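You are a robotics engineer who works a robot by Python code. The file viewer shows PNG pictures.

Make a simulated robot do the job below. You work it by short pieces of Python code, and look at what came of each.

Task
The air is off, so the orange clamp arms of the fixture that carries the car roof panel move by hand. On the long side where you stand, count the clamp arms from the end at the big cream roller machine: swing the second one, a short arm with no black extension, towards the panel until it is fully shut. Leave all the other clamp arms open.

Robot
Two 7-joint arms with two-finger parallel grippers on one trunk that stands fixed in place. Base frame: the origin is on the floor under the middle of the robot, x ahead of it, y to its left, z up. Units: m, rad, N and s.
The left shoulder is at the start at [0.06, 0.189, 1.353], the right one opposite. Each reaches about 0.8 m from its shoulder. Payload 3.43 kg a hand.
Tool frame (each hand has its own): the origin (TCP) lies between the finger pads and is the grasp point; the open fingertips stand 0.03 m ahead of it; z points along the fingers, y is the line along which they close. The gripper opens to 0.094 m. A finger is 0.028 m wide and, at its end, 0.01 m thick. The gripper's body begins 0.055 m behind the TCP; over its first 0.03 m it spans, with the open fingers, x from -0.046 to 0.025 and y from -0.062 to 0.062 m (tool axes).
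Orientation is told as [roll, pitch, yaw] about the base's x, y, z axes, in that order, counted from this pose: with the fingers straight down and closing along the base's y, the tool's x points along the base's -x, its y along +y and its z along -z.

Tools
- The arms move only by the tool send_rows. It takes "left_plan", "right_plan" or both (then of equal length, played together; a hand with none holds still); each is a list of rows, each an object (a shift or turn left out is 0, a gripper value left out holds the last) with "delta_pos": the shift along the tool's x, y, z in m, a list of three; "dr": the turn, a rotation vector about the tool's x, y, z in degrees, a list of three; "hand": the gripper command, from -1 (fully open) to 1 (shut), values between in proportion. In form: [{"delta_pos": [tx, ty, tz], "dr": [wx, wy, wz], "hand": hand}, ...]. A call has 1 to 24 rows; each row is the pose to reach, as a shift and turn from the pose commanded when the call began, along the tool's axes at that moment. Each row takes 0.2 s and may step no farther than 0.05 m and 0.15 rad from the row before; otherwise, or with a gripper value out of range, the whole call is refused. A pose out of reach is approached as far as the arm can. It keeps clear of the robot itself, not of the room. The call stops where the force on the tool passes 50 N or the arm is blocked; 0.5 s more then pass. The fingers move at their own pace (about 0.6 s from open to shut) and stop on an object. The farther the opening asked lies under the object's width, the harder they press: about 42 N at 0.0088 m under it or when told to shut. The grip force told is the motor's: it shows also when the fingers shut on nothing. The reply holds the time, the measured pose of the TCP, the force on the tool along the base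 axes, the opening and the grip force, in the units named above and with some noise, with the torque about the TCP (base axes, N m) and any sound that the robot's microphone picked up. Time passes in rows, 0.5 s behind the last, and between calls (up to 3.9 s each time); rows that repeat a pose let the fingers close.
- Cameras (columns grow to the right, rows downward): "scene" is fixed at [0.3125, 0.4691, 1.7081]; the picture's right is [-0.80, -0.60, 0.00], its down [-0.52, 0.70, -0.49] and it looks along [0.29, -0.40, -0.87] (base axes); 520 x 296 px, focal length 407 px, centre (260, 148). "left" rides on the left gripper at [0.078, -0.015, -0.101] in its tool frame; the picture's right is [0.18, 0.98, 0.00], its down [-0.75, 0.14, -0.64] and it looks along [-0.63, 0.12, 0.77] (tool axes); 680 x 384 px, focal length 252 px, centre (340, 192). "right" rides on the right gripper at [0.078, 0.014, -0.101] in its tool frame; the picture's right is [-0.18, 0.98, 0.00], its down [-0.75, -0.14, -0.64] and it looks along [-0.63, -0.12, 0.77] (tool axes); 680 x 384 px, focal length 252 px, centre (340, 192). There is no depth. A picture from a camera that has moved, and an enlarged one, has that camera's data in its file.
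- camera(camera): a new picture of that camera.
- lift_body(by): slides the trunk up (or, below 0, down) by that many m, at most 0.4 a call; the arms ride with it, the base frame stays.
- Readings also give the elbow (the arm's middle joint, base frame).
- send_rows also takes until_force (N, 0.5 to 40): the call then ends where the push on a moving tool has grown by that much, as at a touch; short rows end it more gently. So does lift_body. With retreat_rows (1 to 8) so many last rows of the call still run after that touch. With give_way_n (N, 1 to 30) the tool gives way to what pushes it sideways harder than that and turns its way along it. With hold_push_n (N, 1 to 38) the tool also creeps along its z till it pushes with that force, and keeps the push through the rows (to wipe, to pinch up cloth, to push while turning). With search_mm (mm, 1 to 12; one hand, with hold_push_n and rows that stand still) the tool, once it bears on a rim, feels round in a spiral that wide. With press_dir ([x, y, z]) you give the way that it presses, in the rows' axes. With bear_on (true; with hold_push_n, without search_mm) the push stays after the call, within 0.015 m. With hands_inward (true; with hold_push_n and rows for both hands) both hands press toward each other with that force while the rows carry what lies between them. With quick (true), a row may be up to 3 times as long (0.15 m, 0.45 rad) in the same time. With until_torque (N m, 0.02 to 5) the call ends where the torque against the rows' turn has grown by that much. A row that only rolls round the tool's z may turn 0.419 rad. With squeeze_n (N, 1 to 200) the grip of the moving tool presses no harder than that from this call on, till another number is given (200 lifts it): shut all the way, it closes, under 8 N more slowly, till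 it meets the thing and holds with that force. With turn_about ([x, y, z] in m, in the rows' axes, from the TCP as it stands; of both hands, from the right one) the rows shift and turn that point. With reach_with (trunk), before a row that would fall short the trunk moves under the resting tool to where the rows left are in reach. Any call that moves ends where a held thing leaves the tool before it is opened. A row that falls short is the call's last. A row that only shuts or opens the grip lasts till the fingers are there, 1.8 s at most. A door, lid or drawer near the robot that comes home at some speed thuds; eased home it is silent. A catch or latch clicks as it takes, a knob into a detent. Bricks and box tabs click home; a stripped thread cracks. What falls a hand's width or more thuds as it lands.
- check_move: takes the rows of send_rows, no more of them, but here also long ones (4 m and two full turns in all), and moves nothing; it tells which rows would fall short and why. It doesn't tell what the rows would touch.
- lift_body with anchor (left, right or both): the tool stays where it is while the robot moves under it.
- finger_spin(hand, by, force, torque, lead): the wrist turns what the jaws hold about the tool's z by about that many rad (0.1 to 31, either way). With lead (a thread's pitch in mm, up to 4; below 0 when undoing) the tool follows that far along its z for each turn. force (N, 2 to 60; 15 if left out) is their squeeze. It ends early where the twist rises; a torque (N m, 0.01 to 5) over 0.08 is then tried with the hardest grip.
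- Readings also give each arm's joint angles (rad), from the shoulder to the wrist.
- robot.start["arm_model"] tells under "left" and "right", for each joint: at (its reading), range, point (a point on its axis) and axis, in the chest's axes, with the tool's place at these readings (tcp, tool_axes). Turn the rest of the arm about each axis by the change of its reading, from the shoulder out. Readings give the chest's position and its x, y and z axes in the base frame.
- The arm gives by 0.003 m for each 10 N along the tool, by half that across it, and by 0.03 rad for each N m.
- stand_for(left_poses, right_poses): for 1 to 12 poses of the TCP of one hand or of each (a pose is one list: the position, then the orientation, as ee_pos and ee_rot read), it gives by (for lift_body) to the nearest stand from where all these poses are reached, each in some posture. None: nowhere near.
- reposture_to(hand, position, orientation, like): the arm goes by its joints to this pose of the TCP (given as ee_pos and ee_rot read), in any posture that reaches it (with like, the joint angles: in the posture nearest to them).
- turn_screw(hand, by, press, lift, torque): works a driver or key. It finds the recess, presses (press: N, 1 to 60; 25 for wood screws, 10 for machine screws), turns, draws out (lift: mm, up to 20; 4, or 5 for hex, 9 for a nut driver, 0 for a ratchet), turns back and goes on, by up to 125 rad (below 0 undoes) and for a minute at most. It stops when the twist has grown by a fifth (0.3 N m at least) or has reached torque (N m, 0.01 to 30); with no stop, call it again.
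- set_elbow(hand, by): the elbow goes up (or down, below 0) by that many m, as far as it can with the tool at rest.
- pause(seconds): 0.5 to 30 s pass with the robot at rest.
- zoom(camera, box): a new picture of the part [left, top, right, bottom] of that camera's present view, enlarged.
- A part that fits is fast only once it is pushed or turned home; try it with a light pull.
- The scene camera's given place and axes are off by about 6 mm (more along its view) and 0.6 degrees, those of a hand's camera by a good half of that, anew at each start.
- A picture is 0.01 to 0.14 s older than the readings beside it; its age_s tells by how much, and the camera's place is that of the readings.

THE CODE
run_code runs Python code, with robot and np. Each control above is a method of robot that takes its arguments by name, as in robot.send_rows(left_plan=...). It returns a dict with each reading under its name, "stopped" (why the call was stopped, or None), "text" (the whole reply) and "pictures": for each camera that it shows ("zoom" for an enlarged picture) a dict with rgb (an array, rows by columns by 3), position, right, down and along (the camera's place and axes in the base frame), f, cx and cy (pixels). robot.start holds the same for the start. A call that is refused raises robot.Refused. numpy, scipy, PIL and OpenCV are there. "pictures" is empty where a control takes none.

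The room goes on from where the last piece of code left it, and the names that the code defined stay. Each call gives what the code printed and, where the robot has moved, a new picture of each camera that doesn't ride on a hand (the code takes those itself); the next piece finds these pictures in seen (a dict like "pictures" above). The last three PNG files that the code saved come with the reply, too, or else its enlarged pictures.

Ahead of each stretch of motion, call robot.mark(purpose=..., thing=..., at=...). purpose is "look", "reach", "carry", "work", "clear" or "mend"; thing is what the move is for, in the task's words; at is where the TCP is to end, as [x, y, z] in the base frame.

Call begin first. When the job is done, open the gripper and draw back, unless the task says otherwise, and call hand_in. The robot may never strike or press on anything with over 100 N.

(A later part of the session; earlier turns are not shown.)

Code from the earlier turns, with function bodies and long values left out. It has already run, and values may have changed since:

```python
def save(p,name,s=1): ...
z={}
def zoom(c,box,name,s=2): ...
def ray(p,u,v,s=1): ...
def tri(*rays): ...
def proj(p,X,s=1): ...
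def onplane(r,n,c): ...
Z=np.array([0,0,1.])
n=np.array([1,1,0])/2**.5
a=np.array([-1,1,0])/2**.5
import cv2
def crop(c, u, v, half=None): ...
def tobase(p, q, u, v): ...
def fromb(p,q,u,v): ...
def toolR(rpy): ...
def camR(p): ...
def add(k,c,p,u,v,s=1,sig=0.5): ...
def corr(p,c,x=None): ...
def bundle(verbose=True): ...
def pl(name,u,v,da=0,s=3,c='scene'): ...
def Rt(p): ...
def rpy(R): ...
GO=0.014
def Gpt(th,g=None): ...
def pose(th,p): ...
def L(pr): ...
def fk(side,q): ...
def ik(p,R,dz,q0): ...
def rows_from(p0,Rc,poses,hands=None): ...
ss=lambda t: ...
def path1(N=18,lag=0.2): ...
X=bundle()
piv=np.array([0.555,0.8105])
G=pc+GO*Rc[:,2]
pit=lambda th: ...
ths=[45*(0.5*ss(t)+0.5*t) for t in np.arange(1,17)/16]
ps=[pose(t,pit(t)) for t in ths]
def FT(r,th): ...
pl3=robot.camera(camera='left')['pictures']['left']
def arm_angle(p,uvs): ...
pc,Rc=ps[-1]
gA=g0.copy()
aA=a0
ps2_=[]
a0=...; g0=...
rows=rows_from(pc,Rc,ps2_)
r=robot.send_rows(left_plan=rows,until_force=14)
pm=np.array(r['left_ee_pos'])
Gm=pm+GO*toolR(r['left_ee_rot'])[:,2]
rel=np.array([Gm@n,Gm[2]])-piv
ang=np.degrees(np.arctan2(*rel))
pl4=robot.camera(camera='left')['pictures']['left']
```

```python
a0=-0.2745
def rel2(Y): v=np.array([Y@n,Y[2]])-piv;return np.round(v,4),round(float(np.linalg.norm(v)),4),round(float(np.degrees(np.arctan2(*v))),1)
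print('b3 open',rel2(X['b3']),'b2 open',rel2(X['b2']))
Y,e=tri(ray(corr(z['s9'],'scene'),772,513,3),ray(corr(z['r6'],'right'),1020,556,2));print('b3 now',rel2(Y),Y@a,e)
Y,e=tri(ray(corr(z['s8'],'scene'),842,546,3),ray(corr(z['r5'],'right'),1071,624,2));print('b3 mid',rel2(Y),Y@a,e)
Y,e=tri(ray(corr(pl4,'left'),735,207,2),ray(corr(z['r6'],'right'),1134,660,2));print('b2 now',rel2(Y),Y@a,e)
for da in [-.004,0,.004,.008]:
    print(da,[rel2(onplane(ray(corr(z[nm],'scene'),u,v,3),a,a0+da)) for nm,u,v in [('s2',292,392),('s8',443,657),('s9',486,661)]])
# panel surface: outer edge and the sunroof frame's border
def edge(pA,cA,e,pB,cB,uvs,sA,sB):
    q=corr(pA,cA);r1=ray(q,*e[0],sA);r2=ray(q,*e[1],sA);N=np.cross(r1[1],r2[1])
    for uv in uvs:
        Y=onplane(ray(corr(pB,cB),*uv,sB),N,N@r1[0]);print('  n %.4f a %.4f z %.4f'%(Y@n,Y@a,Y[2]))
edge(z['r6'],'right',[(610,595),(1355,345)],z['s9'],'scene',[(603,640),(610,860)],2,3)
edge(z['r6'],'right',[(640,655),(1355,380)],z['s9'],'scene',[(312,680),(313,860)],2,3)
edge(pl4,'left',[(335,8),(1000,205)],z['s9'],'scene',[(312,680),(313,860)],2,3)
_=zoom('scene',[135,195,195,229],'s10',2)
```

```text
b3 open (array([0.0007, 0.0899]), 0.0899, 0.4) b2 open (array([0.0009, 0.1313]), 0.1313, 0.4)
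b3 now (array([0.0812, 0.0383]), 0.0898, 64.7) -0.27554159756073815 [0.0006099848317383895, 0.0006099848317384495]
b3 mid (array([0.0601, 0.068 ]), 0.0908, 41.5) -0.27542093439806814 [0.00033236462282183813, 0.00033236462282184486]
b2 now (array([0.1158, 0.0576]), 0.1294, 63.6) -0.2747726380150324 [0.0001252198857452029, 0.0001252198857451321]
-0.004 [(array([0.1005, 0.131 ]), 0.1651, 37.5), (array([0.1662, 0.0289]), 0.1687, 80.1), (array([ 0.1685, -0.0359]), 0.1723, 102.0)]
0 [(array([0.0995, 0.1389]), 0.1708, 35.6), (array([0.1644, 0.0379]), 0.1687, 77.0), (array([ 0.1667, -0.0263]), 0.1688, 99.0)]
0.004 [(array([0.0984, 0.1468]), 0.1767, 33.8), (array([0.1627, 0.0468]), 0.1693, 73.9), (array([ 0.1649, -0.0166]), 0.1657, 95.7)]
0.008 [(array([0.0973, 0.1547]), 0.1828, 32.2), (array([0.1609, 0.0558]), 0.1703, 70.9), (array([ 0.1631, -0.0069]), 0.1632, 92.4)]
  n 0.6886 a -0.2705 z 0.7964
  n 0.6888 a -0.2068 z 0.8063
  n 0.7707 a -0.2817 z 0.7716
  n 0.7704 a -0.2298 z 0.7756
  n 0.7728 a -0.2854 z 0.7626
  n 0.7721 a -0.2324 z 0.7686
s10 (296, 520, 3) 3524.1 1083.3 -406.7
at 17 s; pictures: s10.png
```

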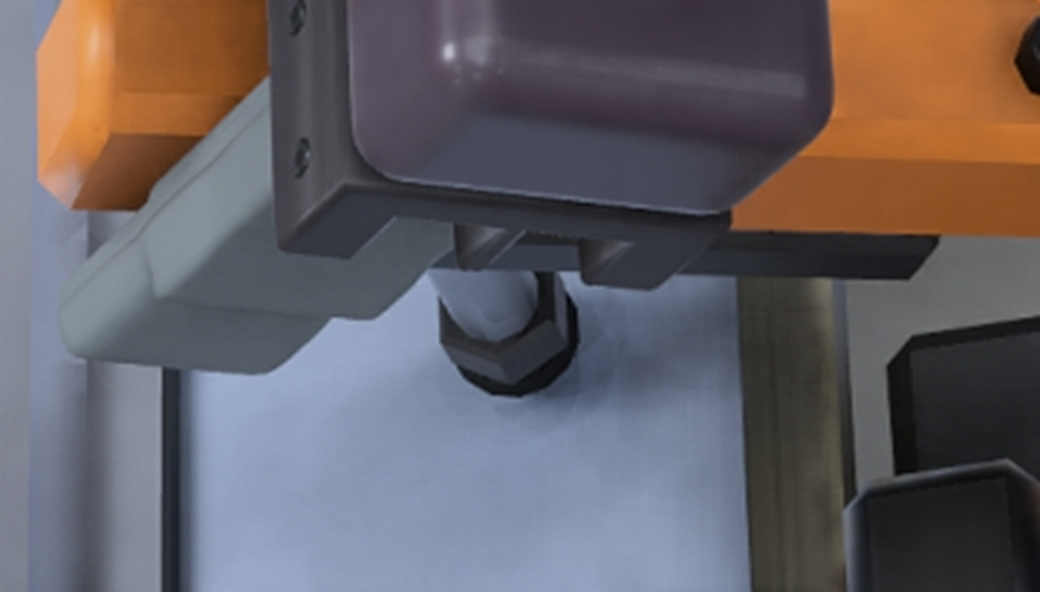

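```python
pm=np.array(r['left_ee_pos']);Rm=toolR(r['left_ee_rot']);t=np.radians(ang)
rad=np.sin(t)*n+np.cos(t)*Z;tan=np.cos(t)*n-np.sin(t)*Z
pp=[(pm+tan*s-rad*(s*s/2/.195+min(s/.008,1)*.001),Rm) for s in np.arange(1,7)*.004]
robot.mark(purpose='work',thing='second clamp arm',at=list(map(float,pm+tan*.004)))
r=robot.send_rows(left_plan=rows_from(pm,Rm,pp,[1]*6),until_force=33,squeeze_n=42)
print(r['text']);FT(r,ang)
print('moved along the arc',(np.array(r['left_ee_pos'])-pm)@tan)
_=zoom('scene',[110,140,285,240],'s11',3)
_=zoom('scene',[135,195,195,229],'s12',2)
def shift(A,B,box):
    l,t,r_,b=box;g=lambda p:cv2.cvtColor(p['rgb'].astype('uint8'),cv2.COLOR_RGB2GRAY).astype('float32')
    Wm=np.eye(2,3,dtype='float32');Wm[:,2]=[l,t]
    cc,Wm=cv2.findTransformECC(g(A)[t:b,l:r_],g(B),Wm,cv2.MOTION_TRANSLATION);return Wm[:,2]-[l,t],cc
print('bolt shift px',shift(z['s9'],z['s11'],(243,160,272,185)),'pin',shift(z['s10'],z['s12'],(215,160,300,210)))
```

```text
time: 19.3
left_ee_pos: [0.7122, 0.3256, 0.8767]
left_ee_rot: [0.0, -0.657, 0.788]
left_wrist_force: [-16.1, -0.3, 7.2]
left_wrist_torque: [0.29, -0.41, -0.06]
left_grip_width: 0.0292
left_grip_force: 41.3
left_joint angles: [0.086, 1.41, 0.157, 0.534, -0.724, 0.637, 1.206]
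left_elbow: [0.3749, 0.2146, 1.1448]
right_ee_pos: [0.4103, -0.0345, 0.9344]
right_ee_rot: [-0.002, 0.0, -0.001]
right_wrist_force: [0.7, 0.7, -0.6]
right_wrist_torque: [0.0, 0.0, 0.02]
right_grip_width: 0.094
right_grip_force: 0.1
right_joint angles: [-0.415, 0.384, 0.646, 1.564, -0.002, 0.55, 0.415]
right_elbow: [0.2549, -0.1037, 1.3552]
left joints allow a turn about the tool's z of: [4.189, -1.92]
trunk travel left (down, up): [-0.727, 0.263]
chest position: [-0.0016, 0.0, 1.1533]
chest axes: [[1.0, 0.0001, 0.0013], [-0.0001, 1.0, 0.0], [-0.0013, 0.0, 1.0]]
stopped in row 6 (left hand): the force on the tool changed by as much as was asked; the commanded pose now lies on the row's line, as far along as the tool got
F radial -9.1 tangent -10.2 side 11.2, torque about axis -0.49
moved along the arc 0.0006001241412687149
s11 (296, 520, 3) 1203.6 445.0 23.7
s12 (296, 520, 3) 3524.1 1083.3 -406.7
bolt shift px (array([0.1325, 0.2304]), 0.9944561393559832) pin (array([0.0634, 0.0461]), 0.9987088619140702)
at 19 s; pictures: scene, s11.png, s12.png
```

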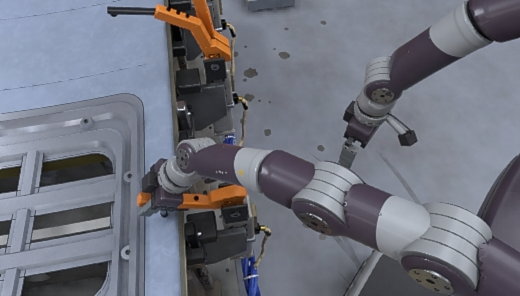

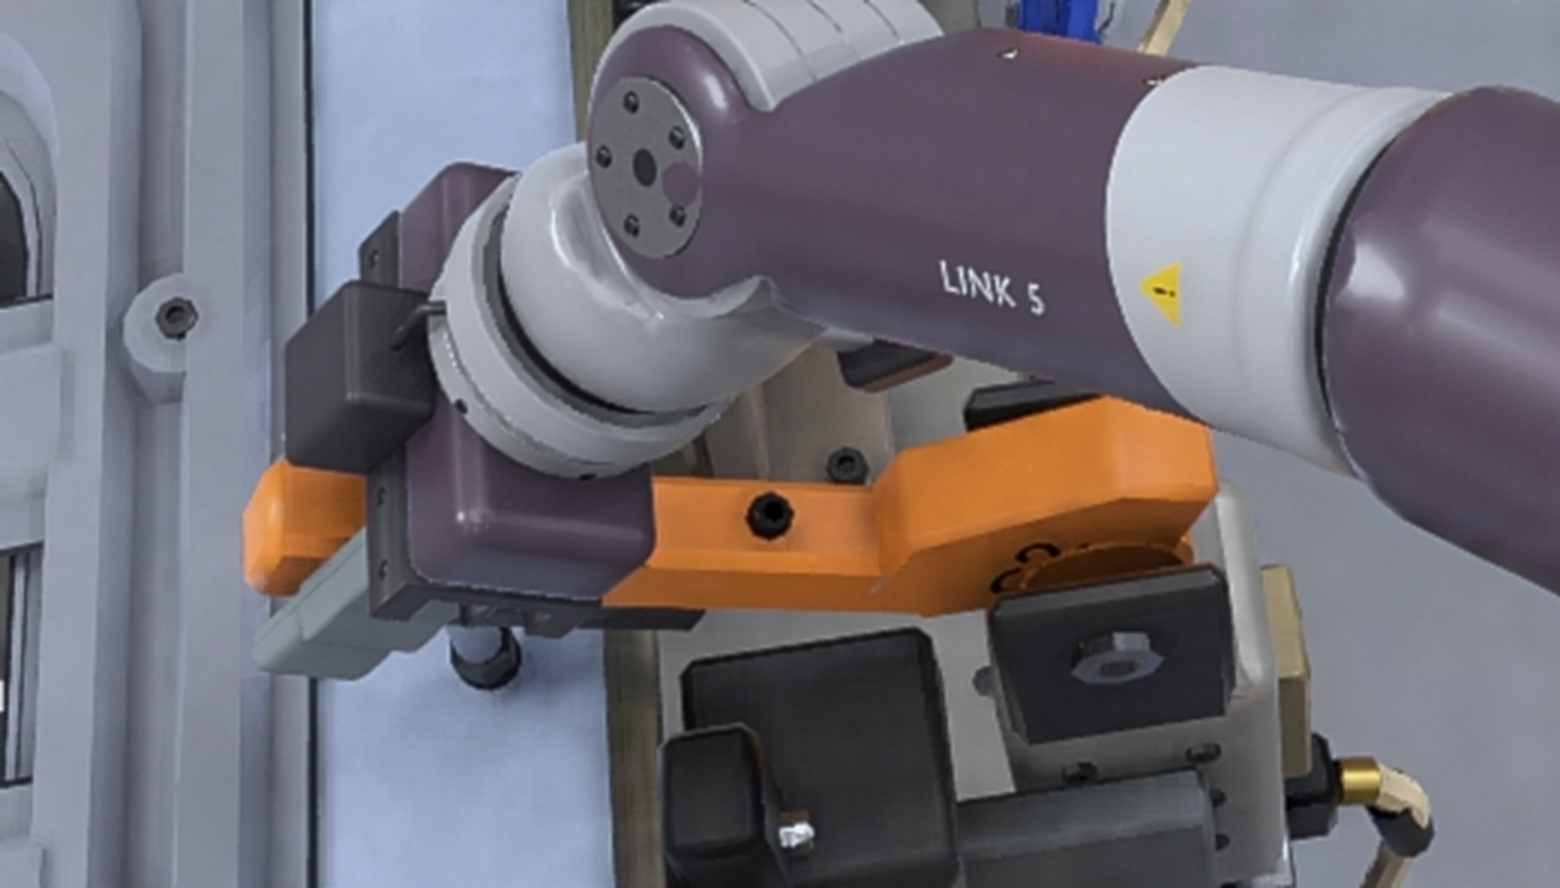

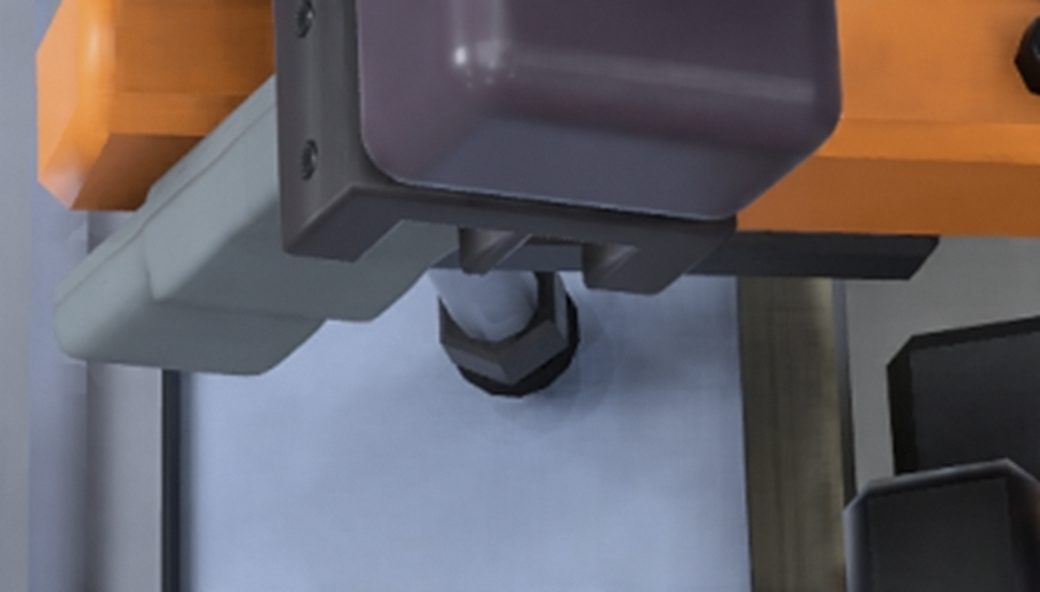

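```python
pm=np.array(r['left_ee_pos']);Rm=toolR(r['left_ee_rot'])
dvec=-Rm[:,2]*0.13+Z*0.04
pp=[(pm,Rm)]+[(pm+dvec*ss(i/8),Rm) for i in range(1,9)]
rows=rows_from(pm,Rm,pp,[-1]*9);rows[0]={'hand':-1.0}
print(robot.check_move(left_plan=rows)['text'])
robot.mark(purpose='clear',thing='second clamp arm',at=list(map(float,pm+dvec)))
r=robot.send_rows(left_plan=rows)
print(r['text'])
_=zoom('scene',[110,140,285,240],'s13',3)
_=zoom('scene',[135,195,195,229],'s14',1)
print('bolt shift px',shift(z['s11'],z['s13'],(243,160,272,185)),'pin',shift(z['s12'],z['s14'],(215,160,300,210)))
pl5=robot.camera(camera='left')['pictures']['left'];save(pl5,'l_f.png',2)
```

```text
every row is in reach
time: 22.9
left_ee_pos: [0.6565, 0.2718, 1.0178]
left_ee_rot: [0.001, -0.649, 0.783]
left_wrist_force: [-0.2, 0.7, 0.7]
left_wrist_torque: [0.0, -0.03, -0.03]
left_grip_width: 0.0942
left_grip_force: 0.0
left_joint angles: [-0.012, 0.712, 0.452, 1.002, -0.799, 0.649, 1.368]
left_elbow: [0.3234, 0.186, 1.3069]
right_ee_pos: [0.4123, -0.0317, 0.9348]
right_ee_rot: [-0.002, 0.002, -0.001]
right_wrist_force: [-0.8, -0.1, 0.2]
right_wrist_torque: [0.03, 0.02, -0.02]
right_grip_width: 0.094
right_grip_force: 0.0
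right_joint angles: [-0.417, 0.379, 0.648, 1.569, -0.002, 0.546, 0.419]
right_elbow: [0.2533, -0.1009, 1.3568]
left joints allow a turn about the tool's z of: [4.363, -1.745]
trunk travel left (down, up): [-0.726, 0.264]
chest position: [0.0025, 0.0009, 1.1534]
chest axes: [[1.0, 0.0, -0.002], [0.0, 1.0, -0.0005], [0.002, 0.0005, 1.0]]
s13 (296, 520, 3) 1203.6 445.0 23.7
s14 (296, 520, 3) 3524.1 1083.3 -406.7
bolt shift px (array([0.2393, 0.1825]), 0.9834272822617165) pin (array([-0.0336,  0.0585]), 0.9986711499175617)
at 23 s; pictures: scene, s13.png, s14.png, l_f.png
```

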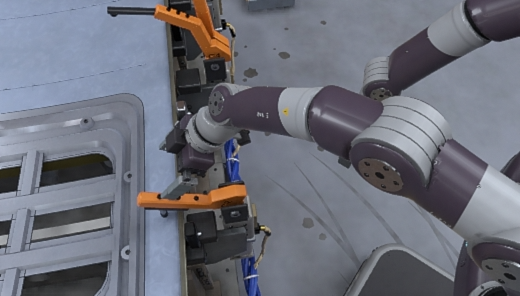

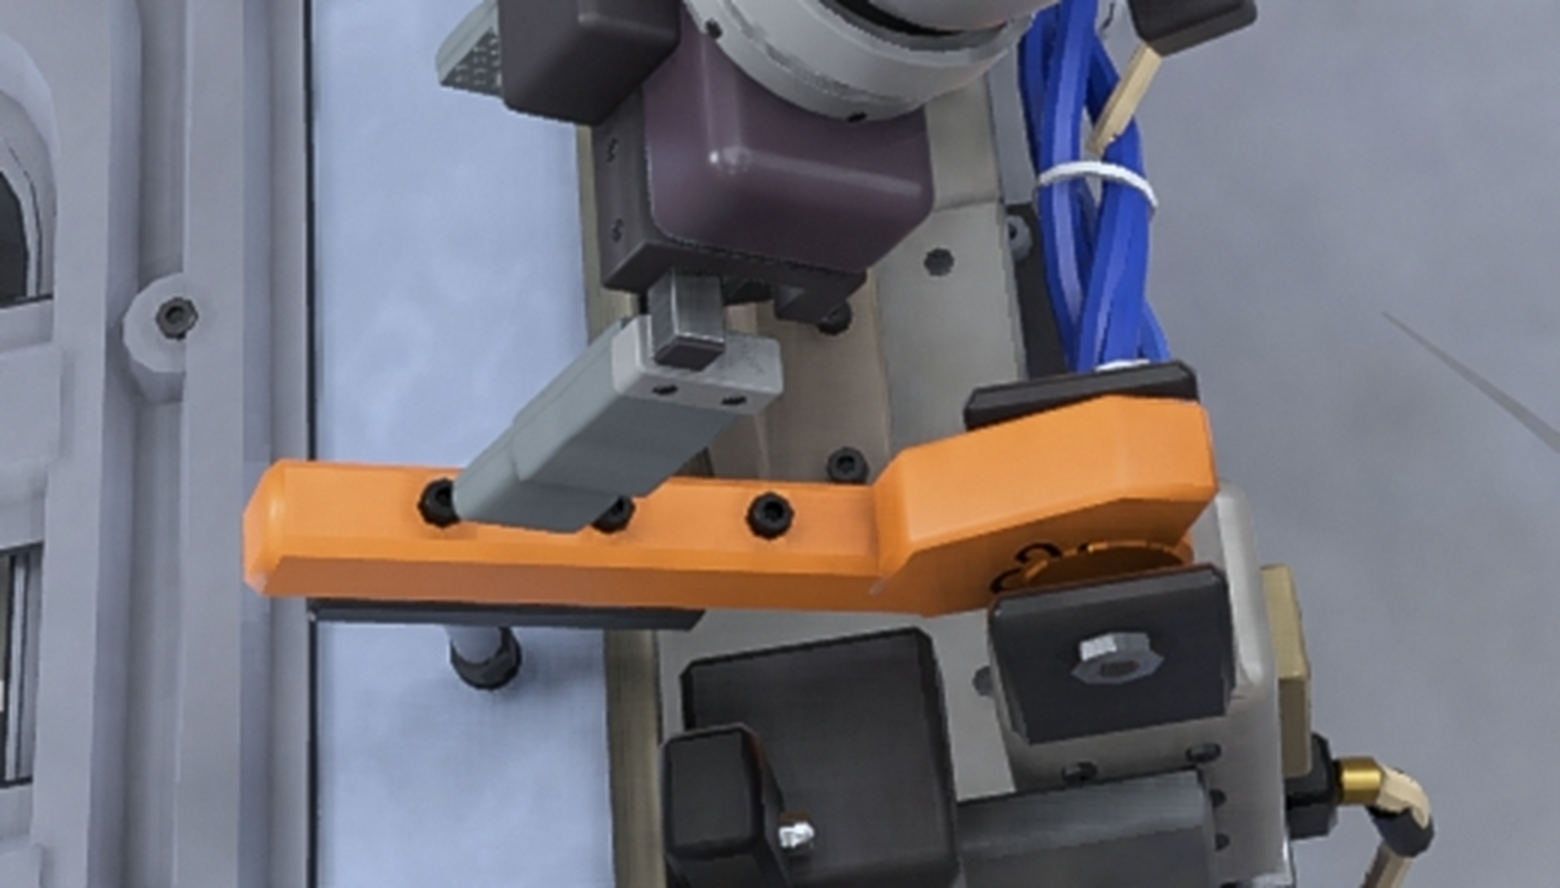

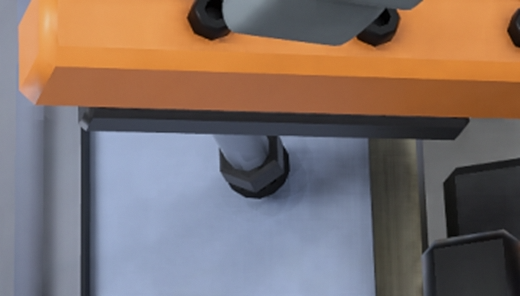

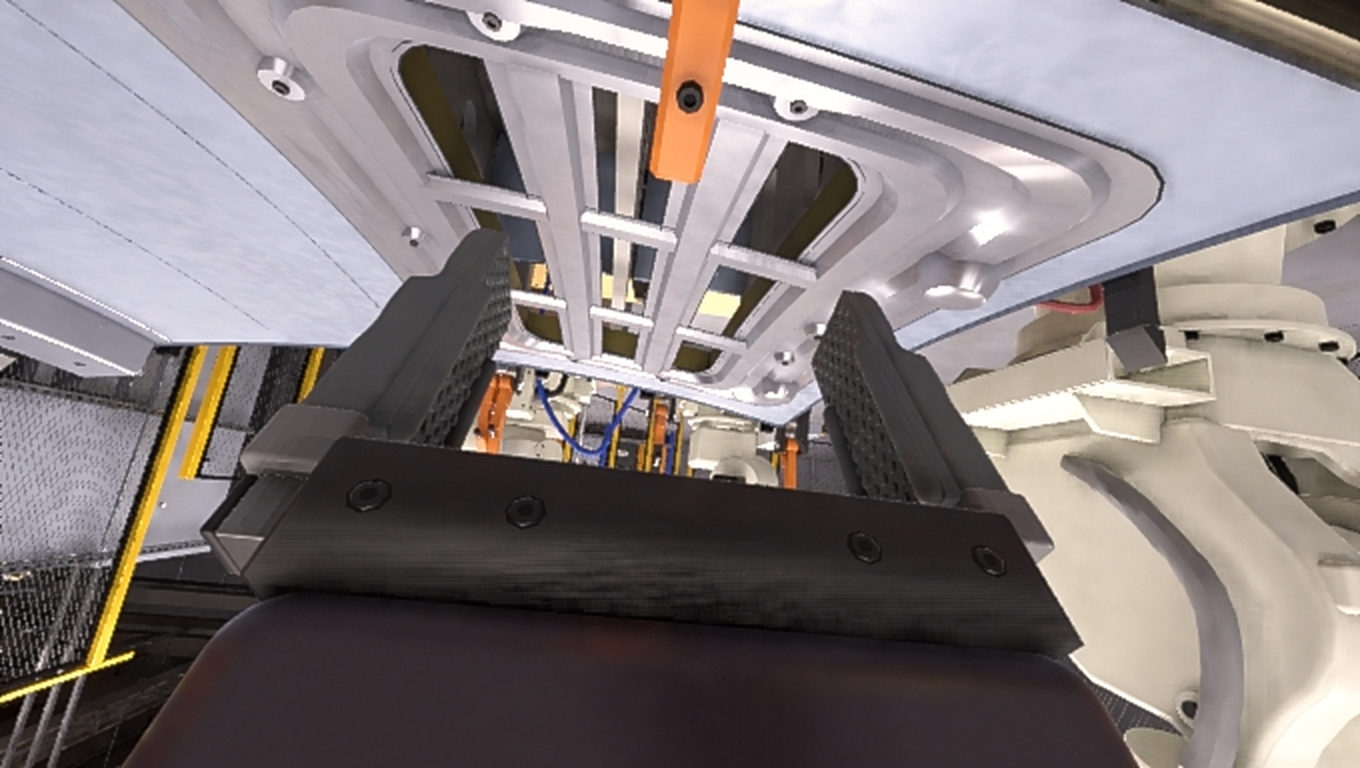

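Request:
hand_in()

```text
Handed in.
```

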